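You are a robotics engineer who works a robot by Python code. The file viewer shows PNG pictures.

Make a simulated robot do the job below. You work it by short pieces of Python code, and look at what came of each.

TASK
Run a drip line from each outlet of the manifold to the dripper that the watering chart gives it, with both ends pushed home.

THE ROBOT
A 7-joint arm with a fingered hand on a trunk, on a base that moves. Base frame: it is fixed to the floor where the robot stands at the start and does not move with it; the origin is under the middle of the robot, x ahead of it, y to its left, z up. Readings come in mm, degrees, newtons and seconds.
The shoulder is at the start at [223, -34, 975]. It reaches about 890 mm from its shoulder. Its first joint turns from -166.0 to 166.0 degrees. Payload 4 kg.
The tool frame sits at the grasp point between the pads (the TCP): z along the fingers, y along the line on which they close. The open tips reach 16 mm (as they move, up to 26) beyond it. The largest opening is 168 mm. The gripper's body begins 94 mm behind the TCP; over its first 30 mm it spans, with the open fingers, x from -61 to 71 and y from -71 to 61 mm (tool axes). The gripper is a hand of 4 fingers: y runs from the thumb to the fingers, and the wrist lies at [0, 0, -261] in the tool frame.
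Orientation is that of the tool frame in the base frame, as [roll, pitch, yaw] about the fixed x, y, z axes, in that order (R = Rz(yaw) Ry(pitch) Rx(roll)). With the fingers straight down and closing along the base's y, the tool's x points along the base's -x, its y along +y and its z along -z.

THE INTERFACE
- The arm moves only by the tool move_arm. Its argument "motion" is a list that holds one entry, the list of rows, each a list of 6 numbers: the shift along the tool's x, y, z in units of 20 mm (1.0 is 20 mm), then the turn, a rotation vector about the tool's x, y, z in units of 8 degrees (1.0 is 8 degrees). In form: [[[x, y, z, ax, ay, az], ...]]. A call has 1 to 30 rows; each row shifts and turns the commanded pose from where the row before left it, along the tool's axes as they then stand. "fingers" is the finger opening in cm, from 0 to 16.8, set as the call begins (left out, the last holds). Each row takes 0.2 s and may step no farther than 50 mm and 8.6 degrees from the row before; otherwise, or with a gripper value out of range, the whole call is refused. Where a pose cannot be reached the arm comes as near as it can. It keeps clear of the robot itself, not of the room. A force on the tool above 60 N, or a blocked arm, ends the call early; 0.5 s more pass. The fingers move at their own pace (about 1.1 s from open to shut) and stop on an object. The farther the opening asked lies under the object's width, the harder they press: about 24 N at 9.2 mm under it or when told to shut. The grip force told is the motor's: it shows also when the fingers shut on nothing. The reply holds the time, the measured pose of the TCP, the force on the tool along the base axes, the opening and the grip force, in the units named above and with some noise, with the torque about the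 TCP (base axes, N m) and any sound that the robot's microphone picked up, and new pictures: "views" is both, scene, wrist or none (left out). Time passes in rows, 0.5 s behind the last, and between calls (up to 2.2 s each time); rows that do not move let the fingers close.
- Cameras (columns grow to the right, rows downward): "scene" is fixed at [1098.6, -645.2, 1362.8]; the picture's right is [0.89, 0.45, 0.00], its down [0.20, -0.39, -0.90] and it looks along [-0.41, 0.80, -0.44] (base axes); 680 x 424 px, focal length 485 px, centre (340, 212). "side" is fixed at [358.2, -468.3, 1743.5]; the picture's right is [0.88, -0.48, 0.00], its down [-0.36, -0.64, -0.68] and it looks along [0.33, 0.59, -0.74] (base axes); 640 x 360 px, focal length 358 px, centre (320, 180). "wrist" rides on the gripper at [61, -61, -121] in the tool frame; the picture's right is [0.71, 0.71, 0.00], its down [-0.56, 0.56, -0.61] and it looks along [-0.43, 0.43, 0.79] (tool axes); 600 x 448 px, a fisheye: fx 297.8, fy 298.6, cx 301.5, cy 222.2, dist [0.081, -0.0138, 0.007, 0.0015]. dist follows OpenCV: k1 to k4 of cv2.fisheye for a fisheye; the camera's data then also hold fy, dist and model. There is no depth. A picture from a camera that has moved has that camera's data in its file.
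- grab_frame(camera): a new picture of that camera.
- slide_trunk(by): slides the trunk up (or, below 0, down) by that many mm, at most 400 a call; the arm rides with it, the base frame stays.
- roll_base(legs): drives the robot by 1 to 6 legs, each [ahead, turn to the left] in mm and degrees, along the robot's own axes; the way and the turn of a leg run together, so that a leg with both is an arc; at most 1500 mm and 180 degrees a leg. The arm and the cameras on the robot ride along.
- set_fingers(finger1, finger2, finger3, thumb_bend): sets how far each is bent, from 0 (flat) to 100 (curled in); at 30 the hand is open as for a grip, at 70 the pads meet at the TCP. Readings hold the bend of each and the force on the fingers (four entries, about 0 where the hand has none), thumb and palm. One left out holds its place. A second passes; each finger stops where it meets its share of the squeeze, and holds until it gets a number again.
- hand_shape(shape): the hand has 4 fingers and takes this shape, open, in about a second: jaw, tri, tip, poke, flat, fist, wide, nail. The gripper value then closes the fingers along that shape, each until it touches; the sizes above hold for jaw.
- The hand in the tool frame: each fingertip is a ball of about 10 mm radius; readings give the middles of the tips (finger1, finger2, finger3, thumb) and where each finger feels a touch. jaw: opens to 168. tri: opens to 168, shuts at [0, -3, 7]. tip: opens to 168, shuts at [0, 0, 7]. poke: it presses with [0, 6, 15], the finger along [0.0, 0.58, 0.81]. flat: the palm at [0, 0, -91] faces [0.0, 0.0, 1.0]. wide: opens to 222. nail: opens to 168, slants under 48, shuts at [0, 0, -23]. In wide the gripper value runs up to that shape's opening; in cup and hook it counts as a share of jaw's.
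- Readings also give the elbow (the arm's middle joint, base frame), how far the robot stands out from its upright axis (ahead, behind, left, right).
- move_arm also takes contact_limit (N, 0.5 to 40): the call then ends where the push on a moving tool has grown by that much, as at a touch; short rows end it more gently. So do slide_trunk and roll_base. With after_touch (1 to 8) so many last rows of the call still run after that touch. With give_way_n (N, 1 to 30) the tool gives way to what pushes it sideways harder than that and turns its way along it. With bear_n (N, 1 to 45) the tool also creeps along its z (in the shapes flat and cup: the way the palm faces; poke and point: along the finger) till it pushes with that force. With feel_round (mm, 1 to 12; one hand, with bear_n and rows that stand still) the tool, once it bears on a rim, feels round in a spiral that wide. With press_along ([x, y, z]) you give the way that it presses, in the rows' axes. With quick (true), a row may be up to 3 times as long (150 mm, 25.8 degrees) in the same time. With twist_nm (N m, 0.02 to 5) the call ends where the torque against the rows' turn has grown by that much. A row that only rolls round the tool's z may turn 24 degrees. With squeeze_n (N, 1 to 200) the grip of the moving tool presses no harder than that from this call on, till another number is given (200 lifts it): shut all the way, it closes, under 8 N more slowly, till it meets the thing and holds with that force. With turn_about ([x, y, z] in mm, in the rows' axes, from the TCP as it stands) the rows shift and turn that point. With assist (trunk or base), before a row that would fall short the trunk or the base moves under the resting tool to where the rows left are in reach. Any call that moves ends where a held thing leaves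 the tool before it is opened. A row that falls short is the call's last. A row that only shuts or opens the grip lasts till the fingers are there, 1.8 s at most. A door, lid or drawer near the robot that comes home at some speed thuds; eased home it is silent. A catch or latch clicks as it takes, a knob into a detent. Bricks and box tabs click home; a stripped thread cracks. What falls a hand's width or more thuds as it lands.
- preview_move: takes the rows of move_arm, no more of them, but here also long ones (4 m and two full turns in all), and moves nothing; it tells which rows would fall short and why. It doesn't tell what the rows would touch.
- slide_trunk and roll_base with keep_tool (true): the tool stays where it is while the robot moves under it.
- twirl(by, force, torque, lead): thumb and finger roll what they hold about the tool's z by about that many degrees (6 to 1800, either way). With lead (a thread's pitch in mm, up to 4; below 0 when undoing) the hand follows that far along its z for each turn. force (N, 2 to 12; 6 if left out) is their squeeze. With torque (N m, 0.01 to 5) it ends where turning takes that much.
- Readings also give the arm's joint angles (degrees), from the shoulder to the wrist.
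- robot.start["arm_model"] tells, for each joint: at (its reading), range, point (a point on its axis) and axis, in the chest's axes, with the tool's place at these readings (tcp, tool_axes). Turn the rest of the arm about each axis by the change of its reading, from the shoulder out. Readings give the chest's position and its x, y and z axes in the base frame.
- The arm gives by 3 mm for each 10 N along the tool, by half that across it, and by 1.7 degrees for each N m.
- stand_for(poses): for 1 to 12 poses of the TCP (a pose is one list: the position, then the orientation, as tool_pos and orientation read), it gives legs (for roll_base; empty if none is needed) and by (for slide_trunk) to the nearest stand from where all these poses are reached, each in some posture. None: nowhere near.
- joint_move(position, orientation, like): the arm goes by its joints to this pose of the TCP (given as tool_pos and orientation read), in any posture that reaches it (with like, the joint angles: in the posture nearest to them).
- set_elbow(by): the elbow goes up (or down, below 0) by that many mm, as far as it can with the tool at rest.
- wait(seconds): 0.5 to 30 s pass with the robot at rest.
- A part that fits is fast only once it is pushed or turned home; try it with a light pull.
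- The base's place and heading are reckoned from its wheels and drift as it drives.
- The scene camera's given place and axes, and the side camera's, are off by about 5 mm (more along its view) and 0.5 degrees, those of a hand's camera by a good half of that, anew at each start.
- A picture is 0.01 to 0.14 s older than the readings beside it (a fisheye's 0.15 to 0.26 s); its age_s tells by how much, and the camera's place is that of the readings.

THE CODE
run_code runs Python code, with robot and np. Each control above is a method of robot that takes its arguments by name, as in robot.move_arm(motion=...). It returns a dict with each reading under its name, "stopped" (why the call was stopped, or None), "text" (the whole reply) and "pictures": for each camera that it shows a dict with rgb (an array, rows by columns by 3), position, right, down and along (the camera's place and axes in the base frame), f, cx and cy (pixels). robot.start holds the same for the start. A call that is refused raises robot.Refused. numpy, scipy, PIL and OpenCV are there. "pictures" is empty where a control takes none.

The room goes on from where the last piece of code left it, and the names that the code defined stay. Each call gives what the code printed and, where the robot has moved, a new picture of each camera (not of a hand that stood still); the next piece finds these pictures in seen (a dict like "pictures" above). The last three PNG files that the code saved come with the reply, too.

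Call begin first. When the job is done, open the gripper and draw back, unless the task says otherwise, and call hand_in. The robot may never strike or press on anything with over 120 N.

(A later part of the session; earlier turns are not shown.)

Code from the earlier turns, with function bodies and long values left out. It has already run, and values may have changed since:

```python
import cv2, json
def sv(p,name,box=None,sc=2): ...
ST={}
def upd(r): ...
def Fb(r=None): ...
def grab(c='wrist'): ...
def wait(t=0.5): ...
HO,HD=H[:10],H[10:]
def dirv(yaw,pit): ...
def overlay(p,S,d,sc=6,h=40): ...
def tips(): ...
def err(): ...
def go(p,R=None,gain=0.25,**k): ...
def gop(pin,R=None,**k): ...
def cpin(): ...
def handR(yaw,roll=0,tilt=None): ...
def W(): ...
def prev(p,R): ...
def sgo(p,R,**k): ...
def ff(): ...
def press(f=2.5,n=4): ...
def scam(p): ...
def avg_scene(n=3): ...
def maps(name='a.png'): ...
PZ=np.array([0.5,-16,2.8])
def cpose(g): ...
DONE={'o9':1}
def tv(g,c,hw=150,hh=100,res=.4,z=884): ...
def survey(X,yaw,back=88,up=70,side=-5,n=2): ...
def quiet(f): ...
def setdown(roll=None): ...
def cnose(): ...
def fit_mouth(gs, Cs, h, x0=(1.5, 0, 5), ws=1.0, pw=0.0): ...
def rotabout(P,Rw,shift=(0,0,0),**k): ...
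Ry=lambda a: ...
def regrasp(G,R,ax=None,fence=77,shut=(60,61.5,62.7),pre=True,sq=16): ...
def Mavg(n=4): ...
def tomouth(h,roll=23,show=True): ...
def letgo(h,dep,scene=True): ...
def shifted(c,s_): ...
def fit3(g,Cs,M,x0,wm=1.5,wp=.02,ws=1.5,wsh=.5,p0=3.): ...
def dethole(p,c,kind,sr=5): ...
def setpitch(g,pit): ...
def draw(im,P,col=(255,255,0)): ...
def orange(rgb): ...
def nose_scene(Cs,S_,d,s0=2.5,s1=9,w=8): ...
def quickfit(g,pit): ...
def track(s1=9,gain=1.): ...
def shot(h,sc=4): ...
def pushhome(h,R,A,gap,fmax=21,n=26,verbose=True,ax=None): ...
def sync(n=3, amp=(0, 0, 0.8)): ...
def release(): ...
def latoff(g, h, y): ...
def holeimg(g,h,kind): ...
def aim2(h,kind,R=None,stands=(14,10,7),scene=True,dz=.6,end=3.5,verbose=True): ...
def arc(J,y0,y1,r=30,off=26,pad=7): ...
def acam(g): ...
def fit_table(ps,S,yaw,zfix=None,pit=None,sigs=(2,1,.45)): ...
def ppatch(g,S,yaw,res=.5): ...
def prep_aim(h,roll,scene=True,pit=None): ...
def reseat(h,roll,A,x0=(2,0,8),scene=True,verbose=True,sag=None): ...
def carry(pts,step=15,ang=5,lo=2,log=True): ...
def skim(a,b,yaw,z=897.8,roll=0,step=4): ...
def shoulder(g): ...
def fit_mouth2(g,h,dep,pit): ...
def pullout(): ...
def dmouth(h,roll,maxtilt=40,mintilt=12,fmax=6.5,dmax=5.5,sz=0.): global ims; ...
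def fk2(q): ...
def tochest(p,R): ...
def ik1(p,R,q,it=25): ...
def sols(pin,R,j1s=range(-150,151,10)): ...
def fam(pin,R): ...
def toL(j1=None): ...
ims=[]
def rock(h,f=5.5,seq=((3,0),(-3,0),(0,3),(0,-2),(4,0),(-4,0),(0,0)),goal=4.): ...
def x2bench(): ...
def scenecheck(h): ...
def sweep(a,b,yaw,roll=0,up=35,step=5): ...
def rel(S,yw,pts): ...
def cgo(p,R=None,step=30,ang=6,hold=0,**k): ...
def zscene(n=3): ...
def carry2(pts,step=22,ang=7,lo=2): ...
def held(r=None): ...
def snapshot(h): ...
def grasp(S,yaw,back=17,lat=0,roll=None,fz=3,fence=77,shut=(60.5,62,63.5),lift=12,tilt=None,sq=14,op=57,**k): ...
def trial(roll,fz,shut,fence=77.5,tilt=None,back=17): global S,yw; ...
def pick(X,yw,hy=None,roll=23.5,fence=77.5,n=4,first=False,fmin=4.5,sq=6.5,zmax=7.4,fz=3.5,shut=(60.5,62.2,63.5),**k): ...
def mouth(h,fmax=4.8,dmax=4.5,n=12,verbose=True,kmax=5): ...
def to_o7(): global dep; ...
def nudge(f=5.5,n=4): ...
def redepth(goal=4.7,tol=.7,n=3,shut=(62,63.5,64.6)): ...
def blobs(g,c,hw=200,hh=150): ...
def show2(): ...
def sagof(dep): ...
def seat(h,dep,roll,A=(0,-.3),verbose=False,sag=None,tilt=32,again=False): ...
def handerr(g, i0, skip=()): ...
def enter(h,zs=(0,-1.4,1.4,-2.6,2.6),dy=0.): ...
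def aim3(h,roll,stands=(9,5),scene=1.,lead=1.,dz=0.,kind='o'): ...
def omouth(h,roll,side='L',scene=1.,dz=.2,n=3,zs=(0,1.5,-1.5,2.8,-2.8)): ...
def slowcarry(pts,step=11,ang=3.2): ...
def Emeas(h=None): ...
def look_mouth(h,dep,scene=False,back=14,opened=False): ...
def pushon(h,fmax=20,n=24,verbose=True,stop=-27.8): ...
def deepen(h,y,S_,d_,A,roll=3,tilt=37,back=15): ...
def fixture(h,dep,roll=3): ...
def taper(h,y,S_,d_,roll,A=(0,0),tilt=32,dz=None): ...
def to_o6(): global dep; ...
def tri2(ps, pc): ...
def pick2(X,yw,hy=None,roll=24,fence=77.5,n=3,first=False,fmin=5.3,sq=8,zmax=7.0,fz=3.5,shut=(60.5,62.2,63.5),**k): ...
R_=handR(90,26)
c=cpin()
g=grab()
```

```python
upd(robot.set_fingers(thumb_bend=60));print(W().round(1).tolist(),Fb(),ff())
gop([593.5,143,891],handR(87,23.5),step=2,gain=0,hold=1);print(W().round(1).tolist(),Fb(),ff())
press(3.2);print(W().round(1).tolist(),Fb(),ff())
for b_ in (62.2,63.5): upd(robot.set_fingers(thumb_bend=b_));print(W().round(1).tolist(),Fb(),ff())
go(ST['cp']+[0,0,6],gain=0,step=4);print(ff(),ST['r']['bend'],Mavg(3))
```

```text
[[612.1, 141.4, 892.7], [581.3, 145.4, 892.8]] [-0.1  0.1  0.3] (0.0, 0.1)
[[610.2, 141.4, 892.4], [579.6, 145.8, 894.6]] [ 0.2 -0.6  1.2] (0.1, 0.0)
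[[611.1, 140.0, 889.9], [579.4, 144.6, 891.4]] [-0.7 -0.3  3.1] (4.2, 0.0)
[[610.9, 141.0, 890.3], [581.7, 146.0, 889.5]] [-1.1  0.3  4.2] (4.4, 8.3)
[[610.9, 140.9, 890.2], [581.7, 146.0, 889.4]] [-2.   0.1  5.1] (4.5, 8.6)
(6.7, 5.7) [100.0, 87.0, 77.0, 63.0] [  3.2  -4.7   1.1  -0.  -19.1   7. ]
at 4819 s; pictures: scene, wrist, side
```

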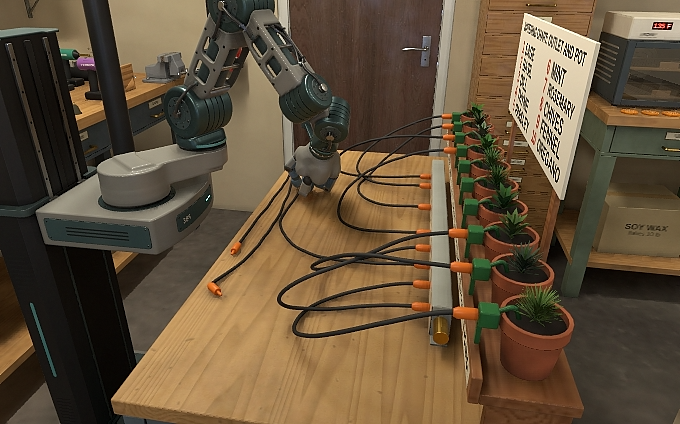

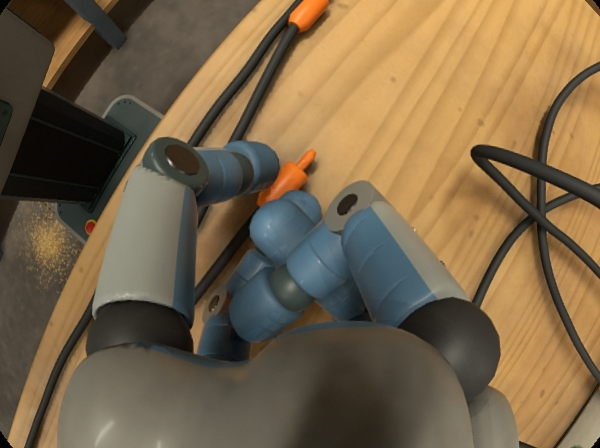

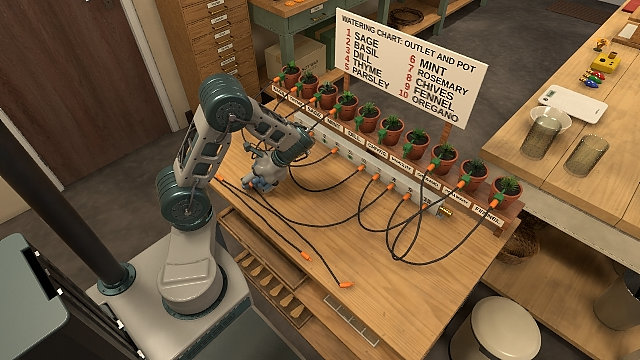

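```python
h=HO[4]
slowcarry([([603,135,910],84,21),([630,92,923],70,16),([680,42,926],48,13),([740,8,924],27,11),([800,-8,914],10,10),([856,h[1],904],0,10)],step=13,ang=3.8)
print(ff(),Mavg(2),Fb())
dep=omouth(h,10,side='L',n=2);print(dep,ff())
```

```text
c 84 (6.6, 5.7) [[1.6, -5.2, 2.4], [-0.4, -19.0, 7.5]]
   c 70 (6.4, 5.6) [[2.1, -5.0, 2.1], [0.1, -19.9, 6.3]]
   c 48 (6.2, 5.7) [[2.0, -4.6, 2.2], [0.0, -18.6, 6.6]]
   c 27 (6.0, 5.6) [[2.1, -5.2, 1.9], [0.3, -18.1, 7.1]]
   c 10 (6.2, 5.4) [[1.1, -5.5, 1.7], [0.1, -18.1, 7.1]]
   c 0 (6.2, 5.5) [[0.4, -5.6, 2.0], [0.2, -18.9, 6.4]]
(6.2, 5.5) [  0.8  -4.5   1.4  -0.3 -18.2   7.3] [-0.2 -0.  -0.1]
   aim 9 m 0.92 hole-nose [8.9 0. ] read [ 0.2  1.4 -0.2] vis None E [0.2 0.  0.3] scene -0.3 x [ 3.2 12.7  0.2 -0.7 -0.7 14.8] (6.3, 5.4)
   aim 5 m 0.84 hole-nose [ 4.7 -0.1] read [-0.1  1.   0.1] vis None E [-0.1  0.1  0.6] scene 1.2 x [ 3.2 12.7  0.2 -0.8  1.5 14.8] (6.2, 5.4)
   probe z 0.2 dep 2.7 slip -0.8 [-0.8 -0.5 -0.4] [-2.4 -0.7 -0.2] (7.4, 5.7)
  mouth 3.1/2.7/+0.3/-0.3(+0.0) 4.0/3.6/+0.6/-0.5(+0.0) 4.3/3.9/+0.3/-0.0(+0.8) 4.9/4.7/+0.1/+0.2(-0.6) 5.3/4.6/-0.2/-0.4(+1.5) 5.2/4.8/+1.1/+1.4(-1.2) 5.7/3.8/+0.8/-0.2(+2.0) | lat [-0.3  0.5] slip 0.5 F [-2.5 -0.1  1. ] (6.9, 6.0)
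5.669407291309386 (6.9, 6.0)
at 4838 s; pictures: scene, wrist, side, a.png
```

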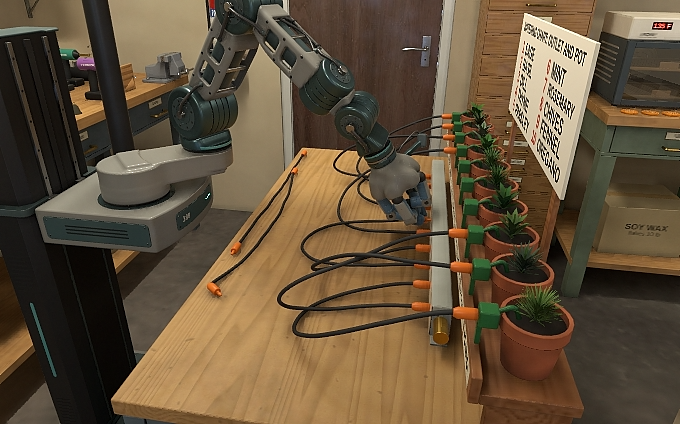

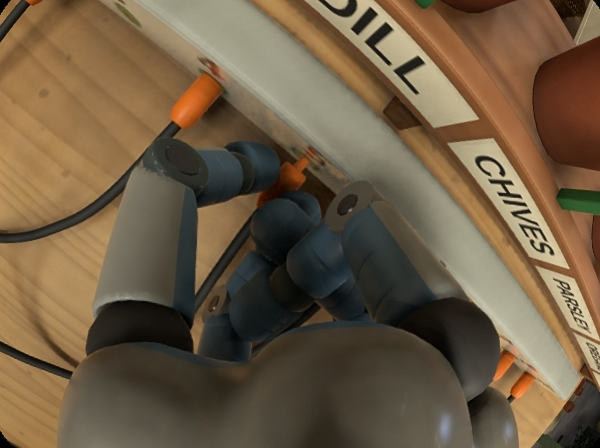

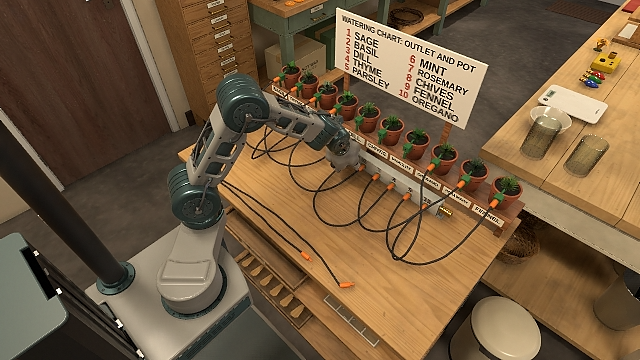

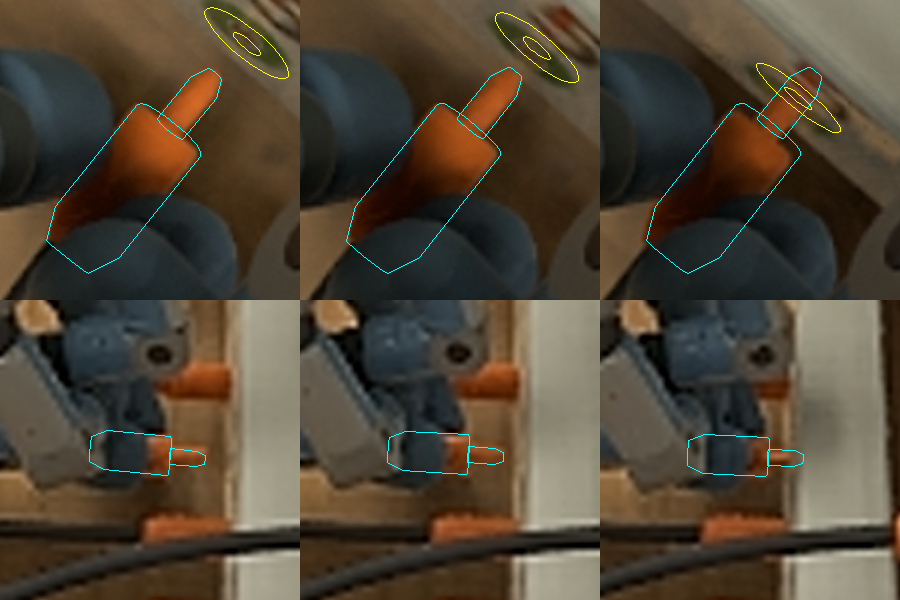

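```python
okf=fixture(h,dep-.3,roll=5);print(okf)
if okf:
    pullout();hd=HD[5]
    carry2([([835,-20,930],0,6,36),([835,-55,985],0,7,33),([865,hd[1]+8,1017],0,8,32),([890,hd[1],1019],0,8,32)],step=16,ang=5);print(ff(),Mavg(2))
```

```text
in mouth [ 5.1 -1.2  4.2 -0.7  0.6] E [ 0.3 -0.1  0.3]
   touch [  1.1  -7.1  -3.1   1.4 -18.8   5. ] (11.5, 11.3) [-0.9  0.   0.2]
  deep True (11.6, 11.3) [-0.6  0.1 -0.2] [  1.2  -7.   -2.9   1.6 -19.2   4. ]
True
  out [ 1.7 12.5  4.6  0.2 -2.  15.8] (11.6, 11.0)
(12.0, 11.2) [  1.5  -6.9  -1.9   1.8 -19.6   4.9]
at 4862 s; pictures: scene, wrist, side
```

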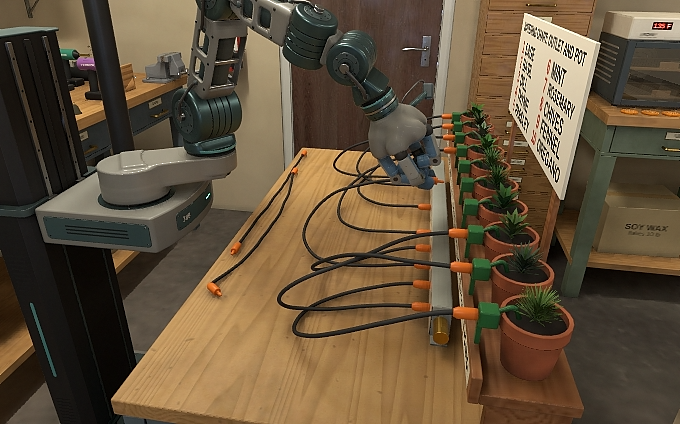

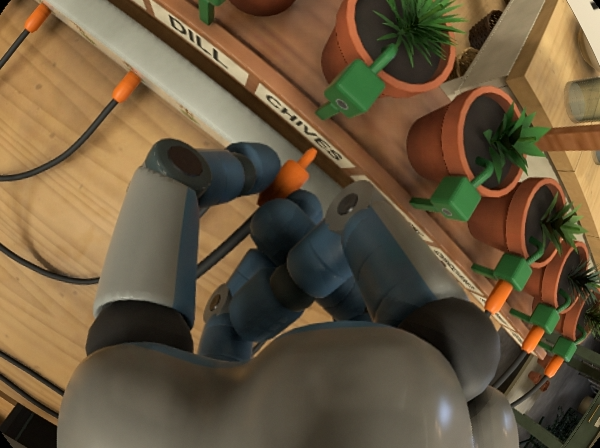

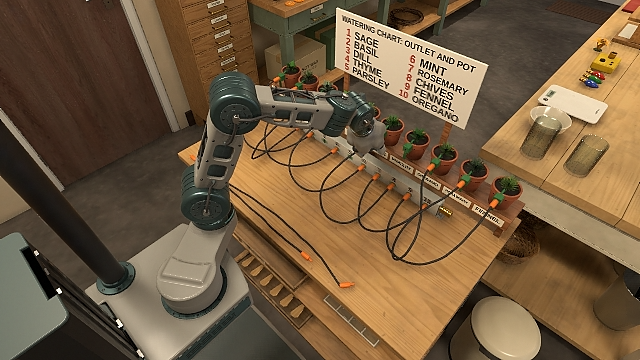

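```python
h=hd;dep=dmouth(h,8,dmax=7);sv(np.hstack(ims),'a.png',None,1);print(dep)
```

```text
x [ 2.3 12.6  4.5 -1.6 -2.6 15.3] tilt 31.7 every row is in reach
  tip [-11.4  -0.9  -0.6] [-1.1 -1.8] pit -4.6 hole 0.34 [-0.6  0.8] (11.8, 11.2) [  2.  -13.2   1.3]
  tip [-5.9 -1.7  1.3] [-0.   1.9] pit -0.8 hole 0.16 [ 0.4 -0.1] (11.9, 11.2) [  1.1 -13.2   1.2]
  tip [-1.8 -0.3 -1.1] [-3.4 -1.4] pit -4.8 hole 0.15 [0.8 4.4] (11.9, 11.3) [  1.1 -12.6   1.3]
  mouth 2.1/-0.7/-0.1/-0.1(+0.0) 2.7/1.0/-0.5/-0.2(+0.0) 2.6/2.1/-0.1/-0.2(+0.0) 3.3/3.4/+1.1/-0.8(+0.0) 4.1/3.1/+0.7/-0.7(+0.8) 4.9/3.1/+0.1/+0.1(-0.6) 5.0/4.6/+0.5/-1.5(+1.5) 5.3/4.3/+1.5/-0.5(-1.2) 5.4/4.8/+0.7/-2.8(+2.0) | lat [1.  0.3] slip 2.5 F [-3.8  1.5 -1.1] (11.5, 11.5)
5.376844057239643
at 4874 s; pictures: scene, wrist, side, a.png
```

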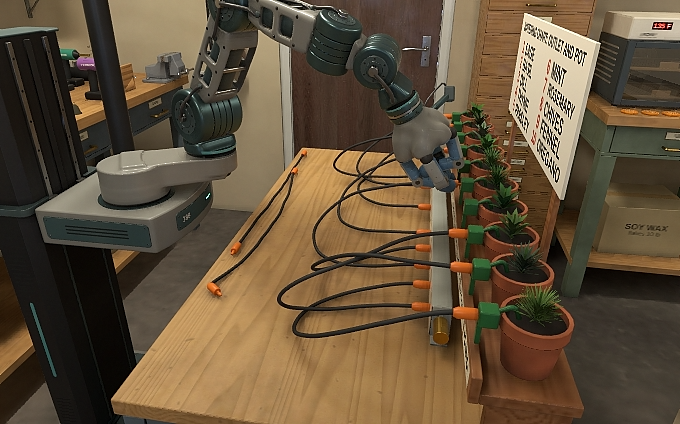

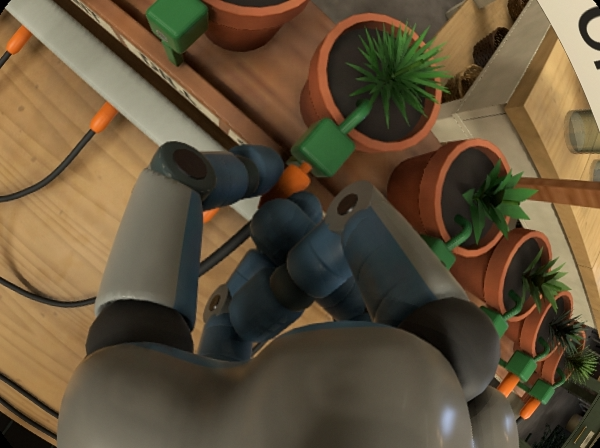

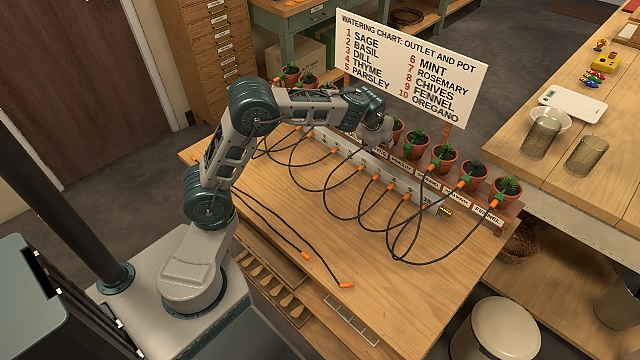

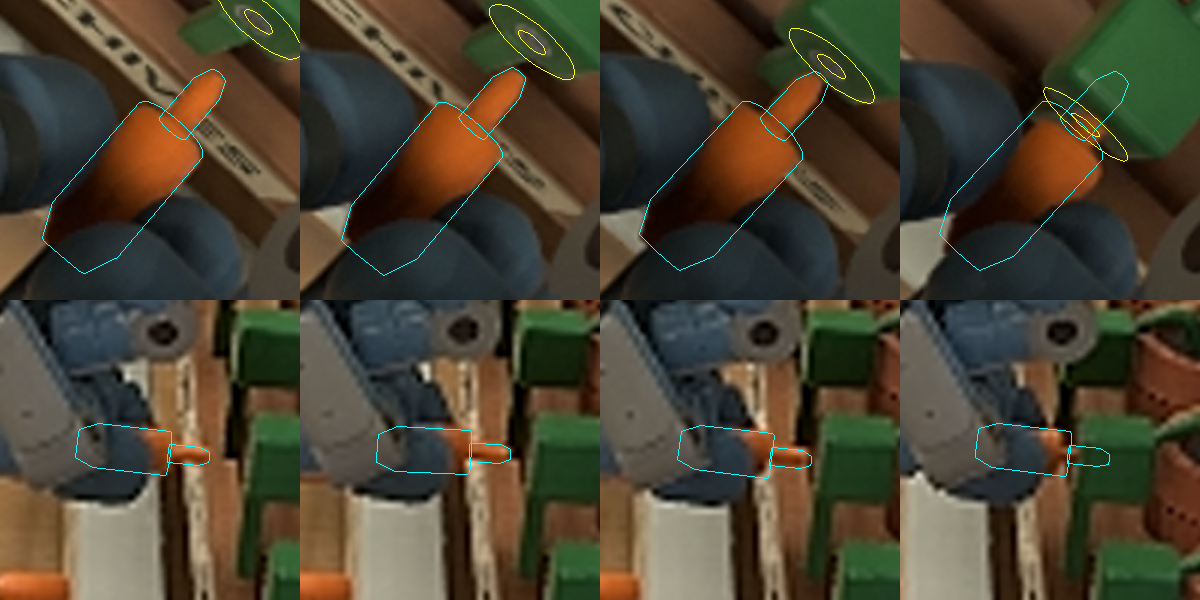

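```python
seat(h,dep,8);show2()
```

```text
in mouth [ 8.1 -4.   1.9 -1.1 -1.5] E [1.4 2.  0.2]
  gripped dz -2.3 [-1.9  1.   0.1] (7.5, 8.1) [  6.3  -4.8  -1.4   4.8 -13.4   4.6] tz 3.7549654466810622
  level 3.8 [-3.4  1.7 -0.1] (6.9, 8.8) [[5.0, -4.3, -1.2], [5.8, -13.9, 4.8]]
  end: at [-28.7   0.3  -4.6] F [-20.6   1.7   0.1] steps 12 from -36.1 touch [[3.7, -6.1, -3.1], [5.2, -15.3, 4.2]] (13.1, 16.7)
at 4899 s; pictures: scene, wrist, side, a.png
```

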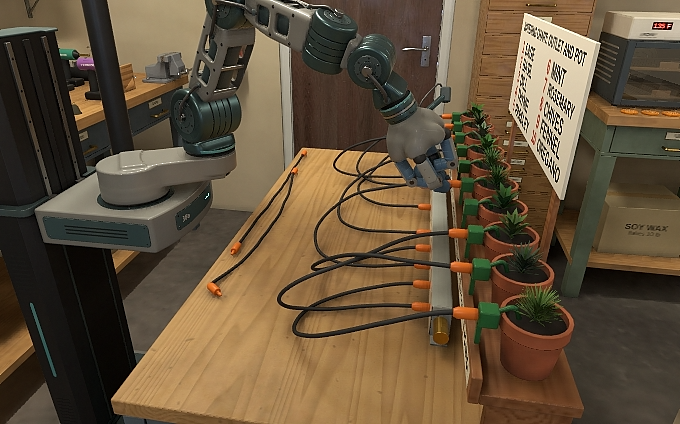

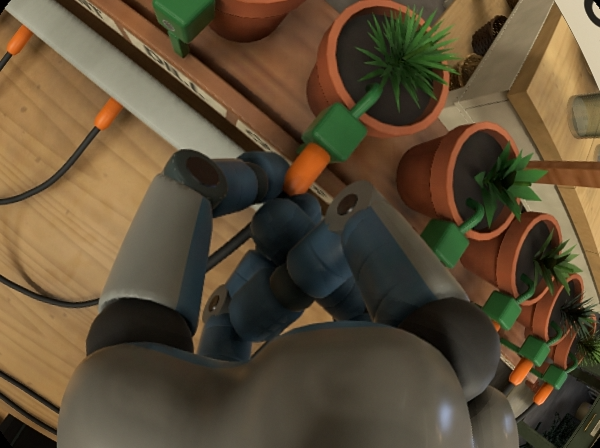

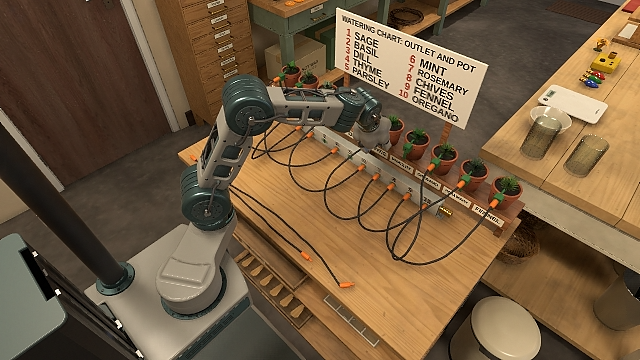

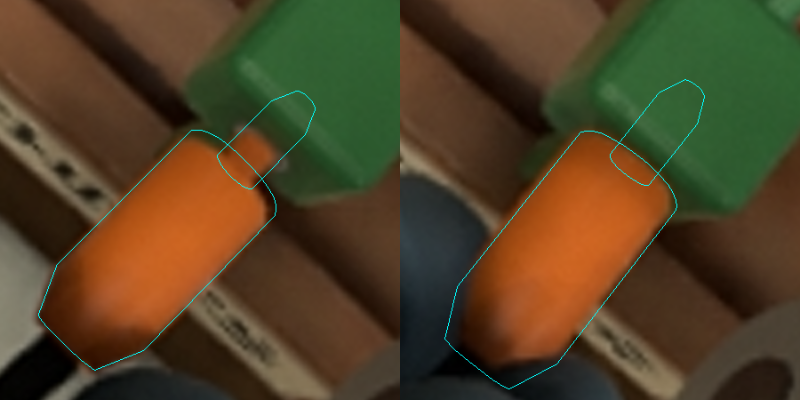

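```python
DONE['d6']=1;release()
go(ST['cp']+[-25,0,50]);sgo([760,100,1130],handR(10,15))
sgo([760,420,1130],handR(10,15));Cs,Ss=maps('a.png');print(ST['r']['joint angles'])
Cs=scam(avg_scene(3));sv(np.hstack([cv2.resize(x,(400,400)) for x in (overlay(Cs,h,dirv(0,0),8,20),overlay(Cs,HD[7],dirv(0,0),8,20),overlay(Cs,HO[7],dirv(0,0),8,20))]),'b.png',None,1)
```

```text
off [ 0.1  2.3  3.3  0.  -0.   0.2] [-71.3, 37.6, 14.1, 80.3, 0.2, 52.4, 118.2]
[-71.3, 37.6, 14.1, 80.3, 0.2, 52.4, 118.2]
at 4909 s; pictures: scene, wrist, side, a.png, b.png
```

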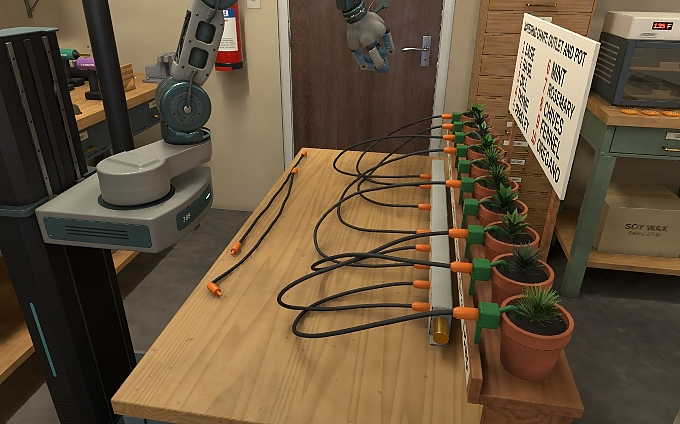

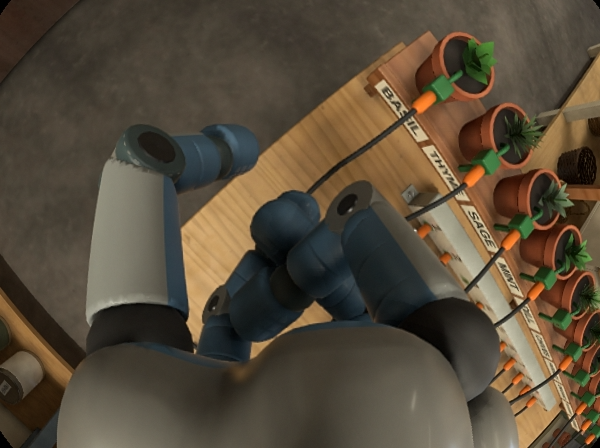

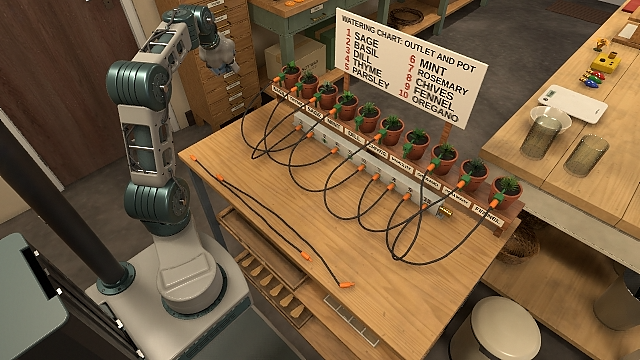

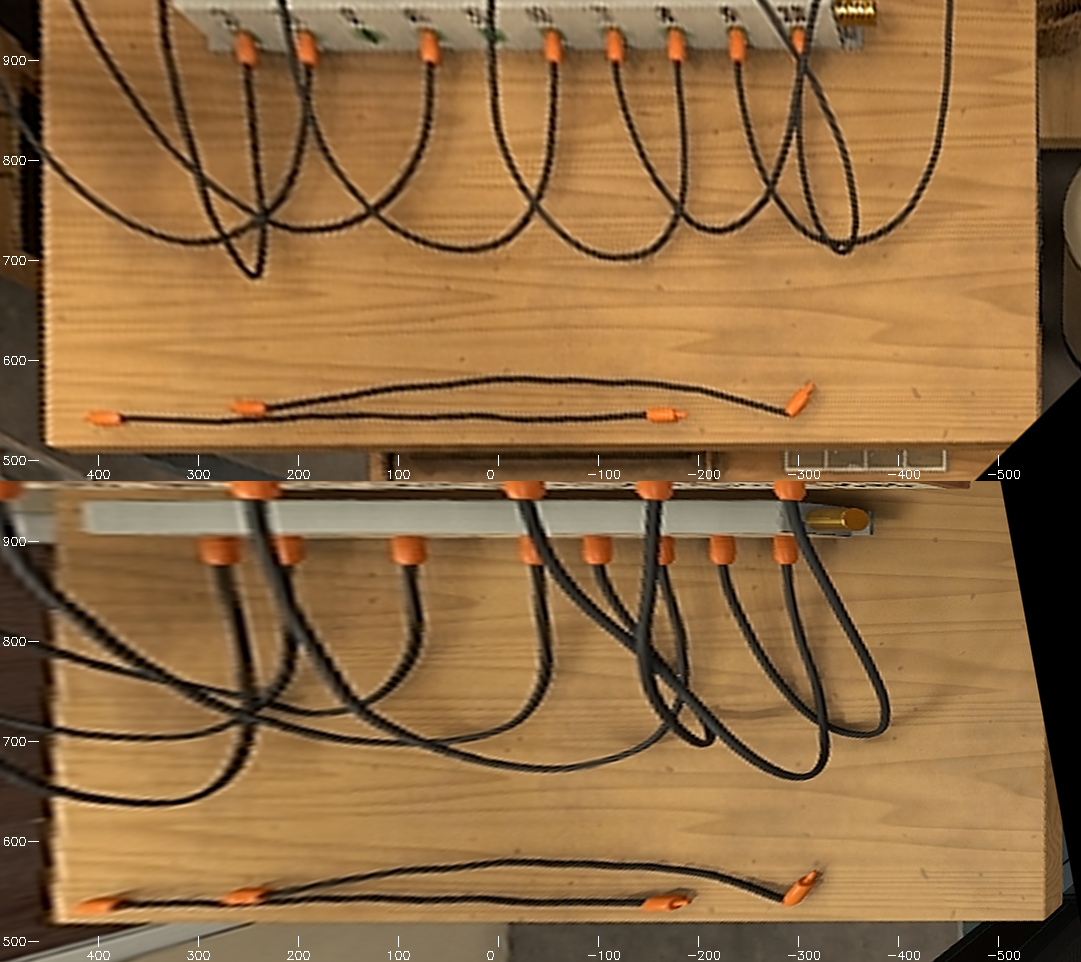

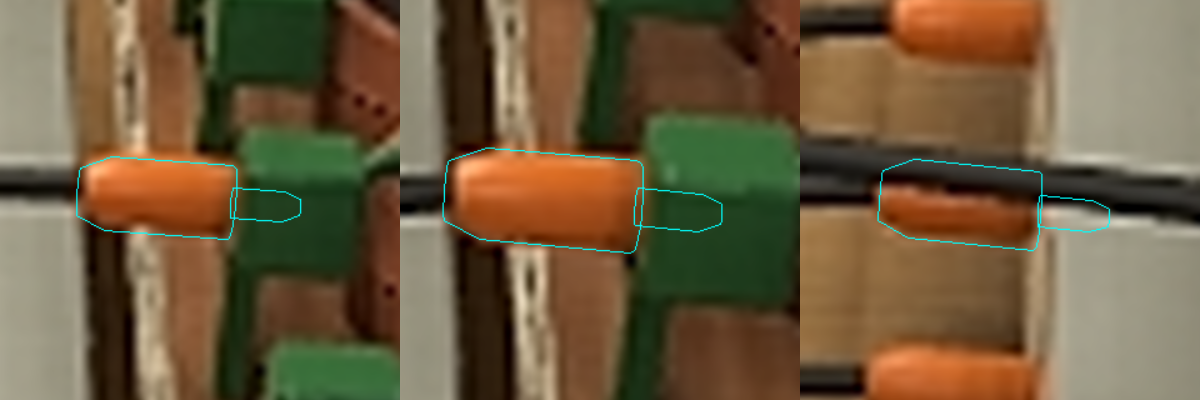

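```python
LH=tri2([(677,65),(684,150),(680,210),(655,248),(615,258),(570,240),(535,203),(503,150),(493,70),(492,0)],[(665,565),(685,640),(680,705),(630,755),(550,770),(450,752),(370,712),(310,640),(270,560),(257,500)]);print(LH.round())
sgo([720,100,1130],handR(0,15));sgo([620,-200,1080],handR(-55,10));sgo([590,-240,985],handR(-65,10));print(ST['r']['joint angles'])
wait(.5);g=grab();print(blobs(g,[580,-280],90,70));sv(tv(g,[590,-260],110,90,.3),'a.png',None,1)
```

```text
[[ 878. -189.  901.]
 [ 836. -187.  891.]
 [ 795. -184.  883.]
 [ 757. -182.  884.]
 [ 701. -190.  932.]
 [ 694. -164.  913.]
 [ 689. -138.  910.]
 [ 687. -118.  922.]
 [ 696.  -94.  928.]
 [ 709.  -82.  942.]
 [ 729.  -69.  954.]
 [ 751.  -58.  965.]
 [ 787.  -60.  979.]
 [ 820.  -64.  991.]
 [ 851.  -69.  999.]]
[-46.1, 115.9, -10.6, 139.1, -11.4, 21.3, 95.8]
[(array([ 567.6, -320.5]), np.float64(-53.98297517587182), np.int32(441))]
at 4916 s; pictures: scene, wrist, side, a.png
```

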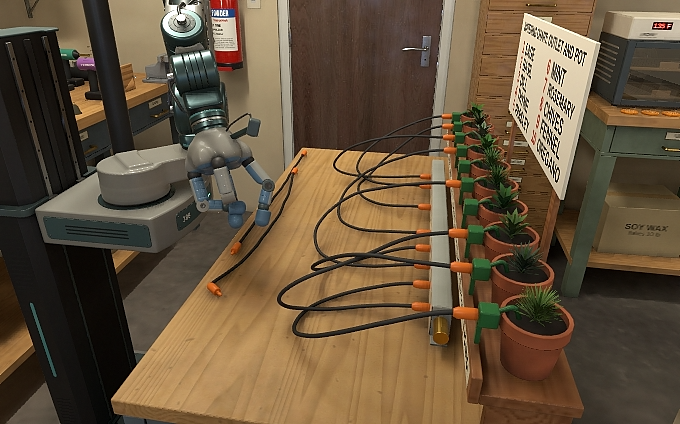

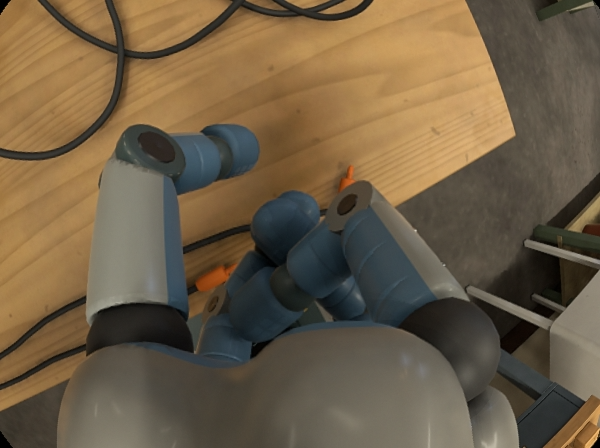

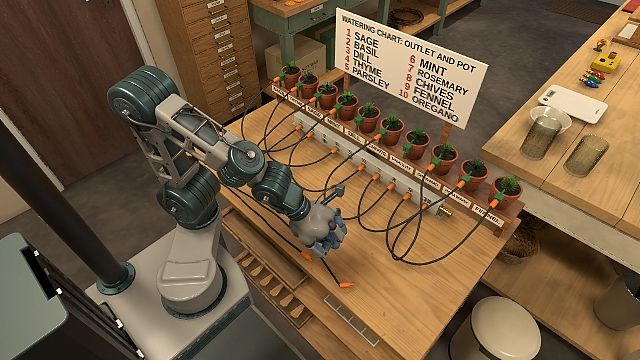

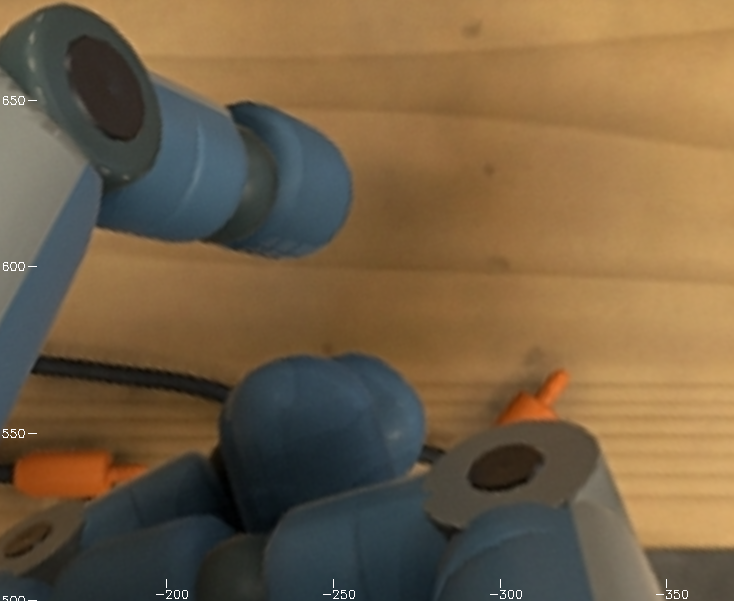

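```python
R_=handR(-65,0);t_=tips()[3]
for q_ in ([535,-236,892],[610,-246,892]): print(q_,fam(np.array(q_)-R_@t_+R_@PZ,R_)[1],prev(np.array(q_)-R_@t_+R_@PZ,R_)[:60])
sweep([535,-236],[[608,-250]],-65)
sgo([585,-230,980],handR(-75,18));wait(.5);g=grab();bl=blobs(g,[610,-290],90,70);print(bl);sv(tv(g,[600,-260],110,90,.3),'a.png',None,1)
```

```text
[535, -236, 892] (np.float64(3.753129981284701), array([-60. , 129.9,   5.1, 143.2,  -1.9,   1.7,  86.7])) every row is in reach
[610, -246, 892] (np.float64(14.292653885724036), array([-60. , 114.4,  12.6, 132.7,   5.8,   5.1,  99.6])) every row is in reach
thumb z 893.8 893.6
[(array([ 625.9, -336.3]), np.float64(-93.71224112851412), np.int32(1449))]
at 4926 s; pictures: scene, wrist, side, a.png
```

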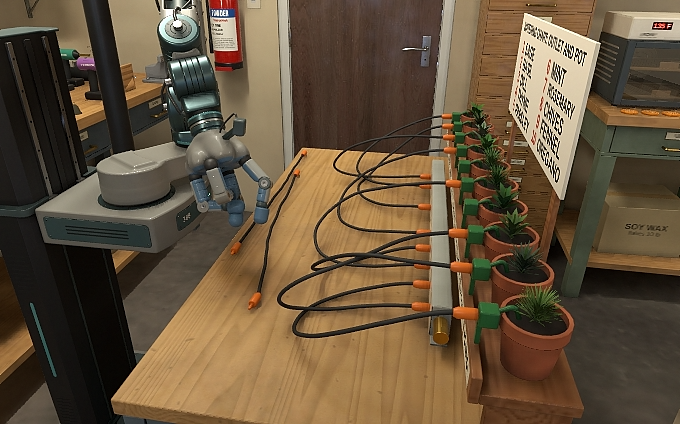

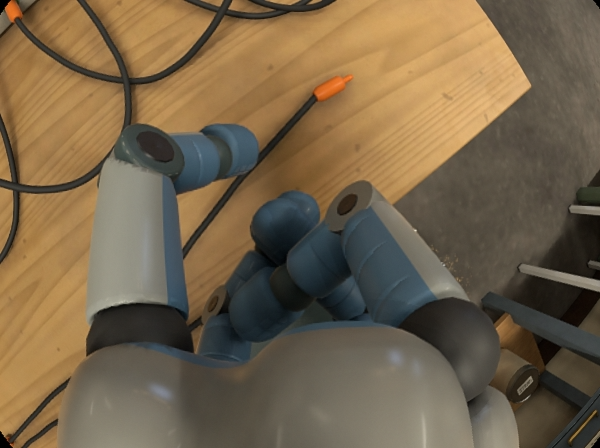

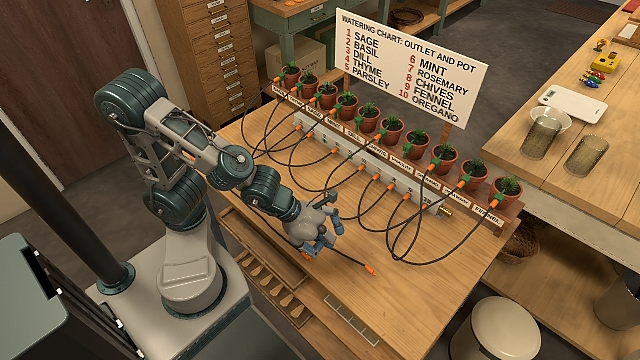

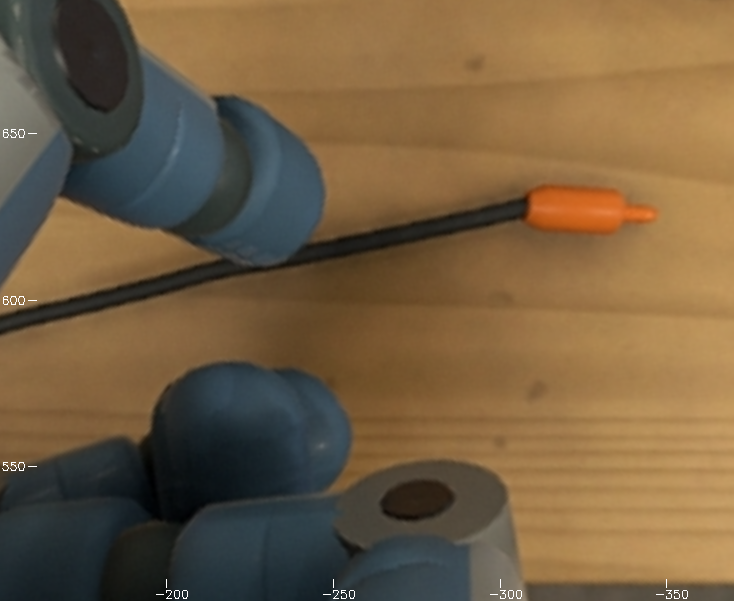

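```python
S,yw,hy=survey([626,-336],-92,up=55,back=55,side=-5);sv(ST['P'],'a.png',None,1.5)
hy=max(hy,-83)
ok=pick2(S,yw,hy,n=3);print(ok,ff(),cpin(),ST['r']['joint angles'])
```

```text
survey [ 626.7 -333.   886.3] -93.7 0.09 cable {33: np.float64(-1.8), 43: np.float64(-5.0)} hand yaw -86.0
down 3.2 (3.4, 0.0) [890.6 897.3] shut 3.5 (4.7, 5.4) [891.2 891.1] up (6.1, 5.4) [77.0, 62.0]
   hold [  1.5  -4.6   4.   -0.5 -17.9   8.2] (5.0, 4.5)
down 3.4 (4.1, 0.0) [889.5 894.9] shut 4.6 (5.1, 7.1) [891.3 891.7] up (4.4, 3.7) [77.0, 63.0]
   hold [  0.7  -6.    1.6  -0.1 -18.9   6.8] (7.3, 6.4)
True (7.3, 6.4) [ 626.8 -317.3  894.9] [-40.9, 121.9, 21.1, 129.5, -25.7, 0.6, 93.7]
at 4958 s; pictures: scene, wrist, side, a.png
```

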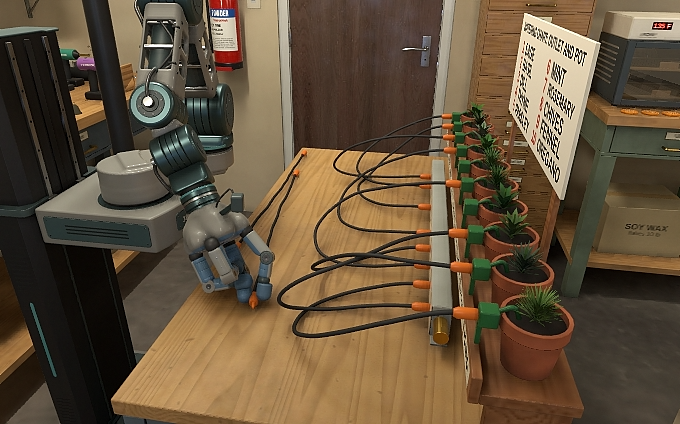

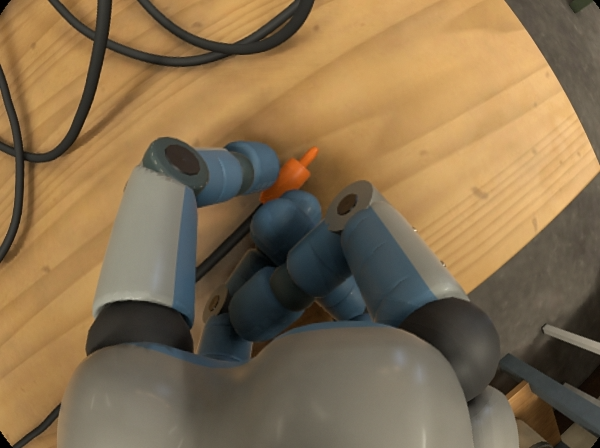

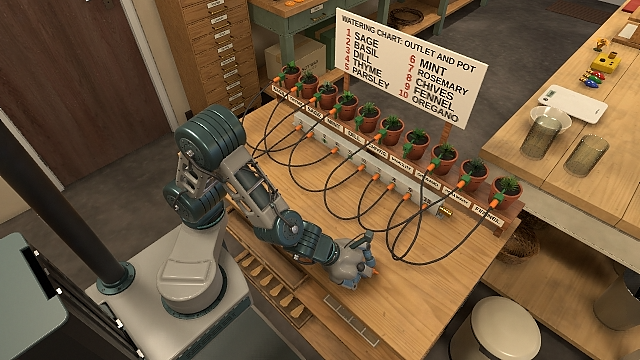

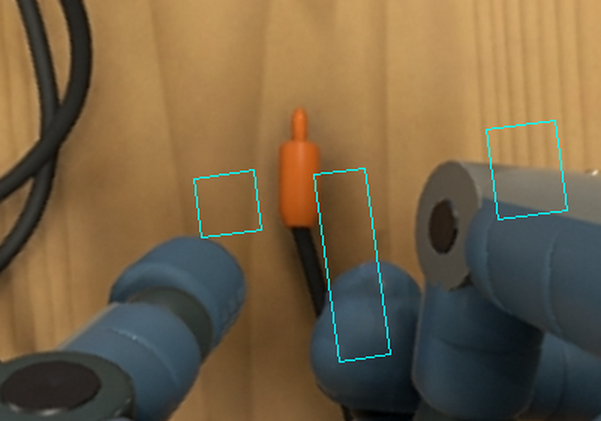

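```python
h=HO[4]
slowcarry([([622,-295,912],-80,22),([628,-220,925],-64,18)])
Cs,Ss=maps('a.png')
```

```text
c -80 (7.1, 6.3) [[0.6, -5.4, 1.9], [0.0, -17.7, 6.5]]
   c -64 (7.1, 6.2) [[0.8, -5.0, 2.9], [-0.8, -17.3, 7.0]]
at 4961 s; pictures: scene, wrist, side, a.png
```

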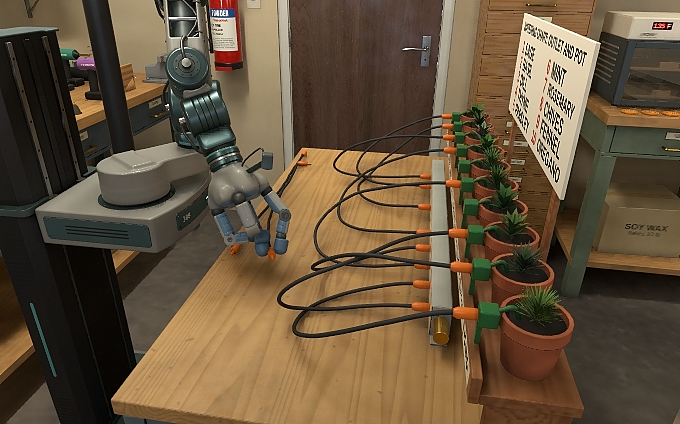

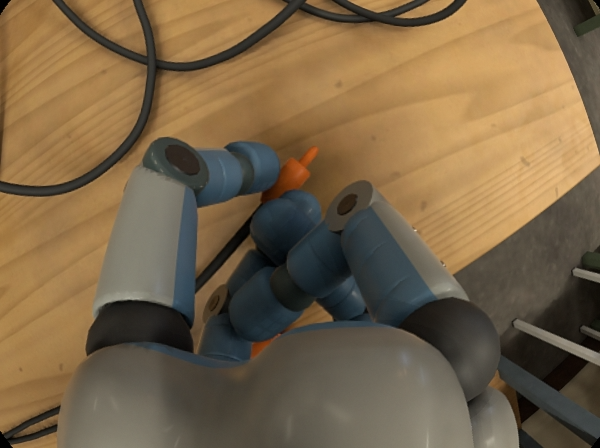

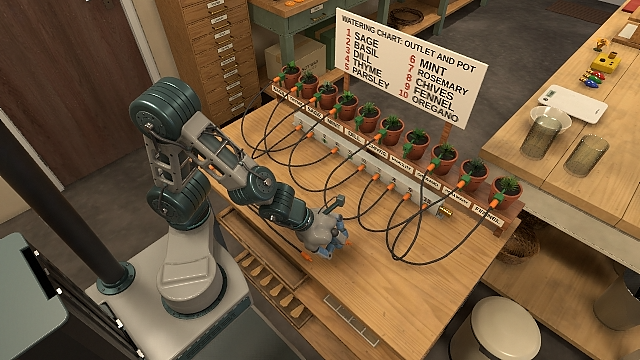

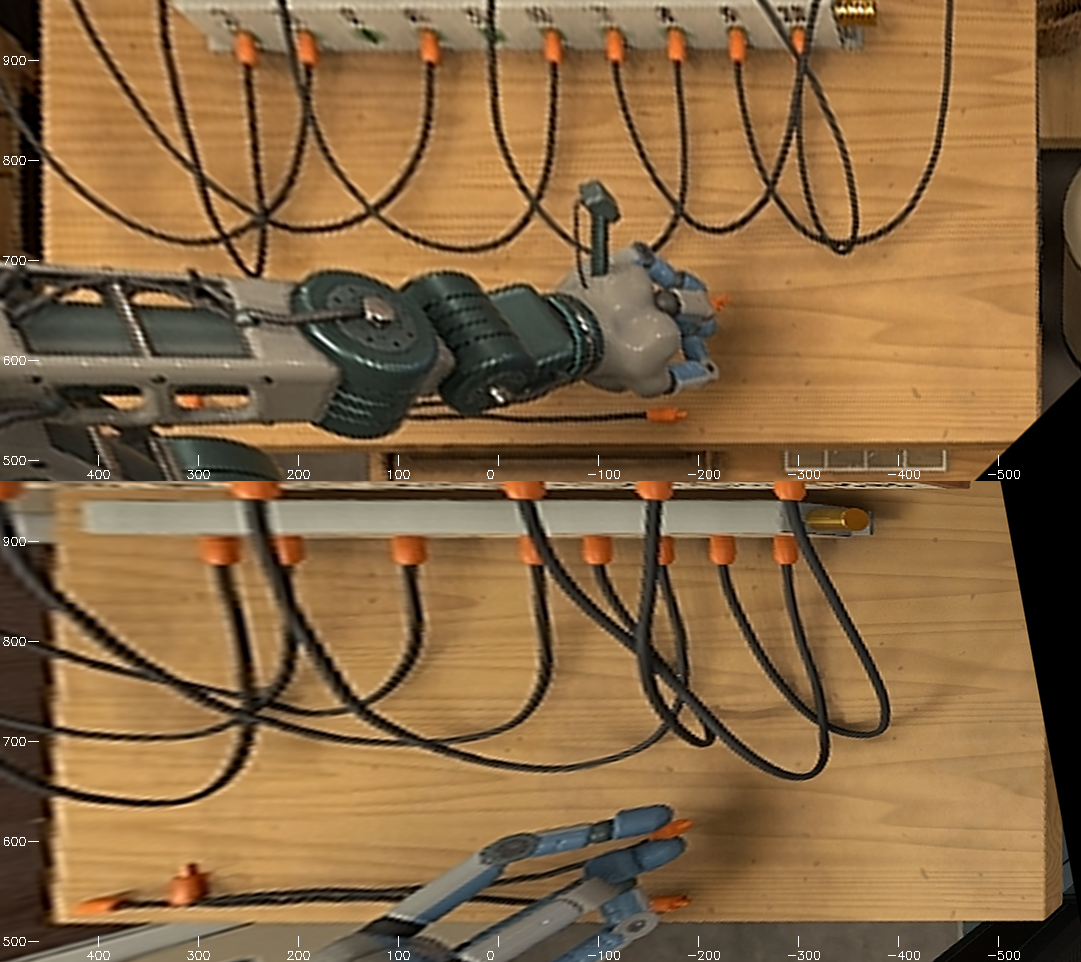

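```python
slowcarry([([625,-300,912],-78,22),([632,-365,900],-82,24)])
setdown();go(ST['cp']+[0,0,60])
sgo([610,-200,1060],handR(-55,10));sgo([720,100,1130],handR(0,15));sgo([760,420,1130],handR(10,15));Cs,Ss=maps('a.png')
```

```text
c -78 (7.1, 6.3) [[1.1, -5.0, 2.7], [-0.2, -18.2, 7.1]]
   c -82 (7.1, 6.2) [[0.7, -4.2, 3.6], [0.2, -17.7, 6.5]]
at 4978 s; pictures: scene, wrist, side, a.png
```

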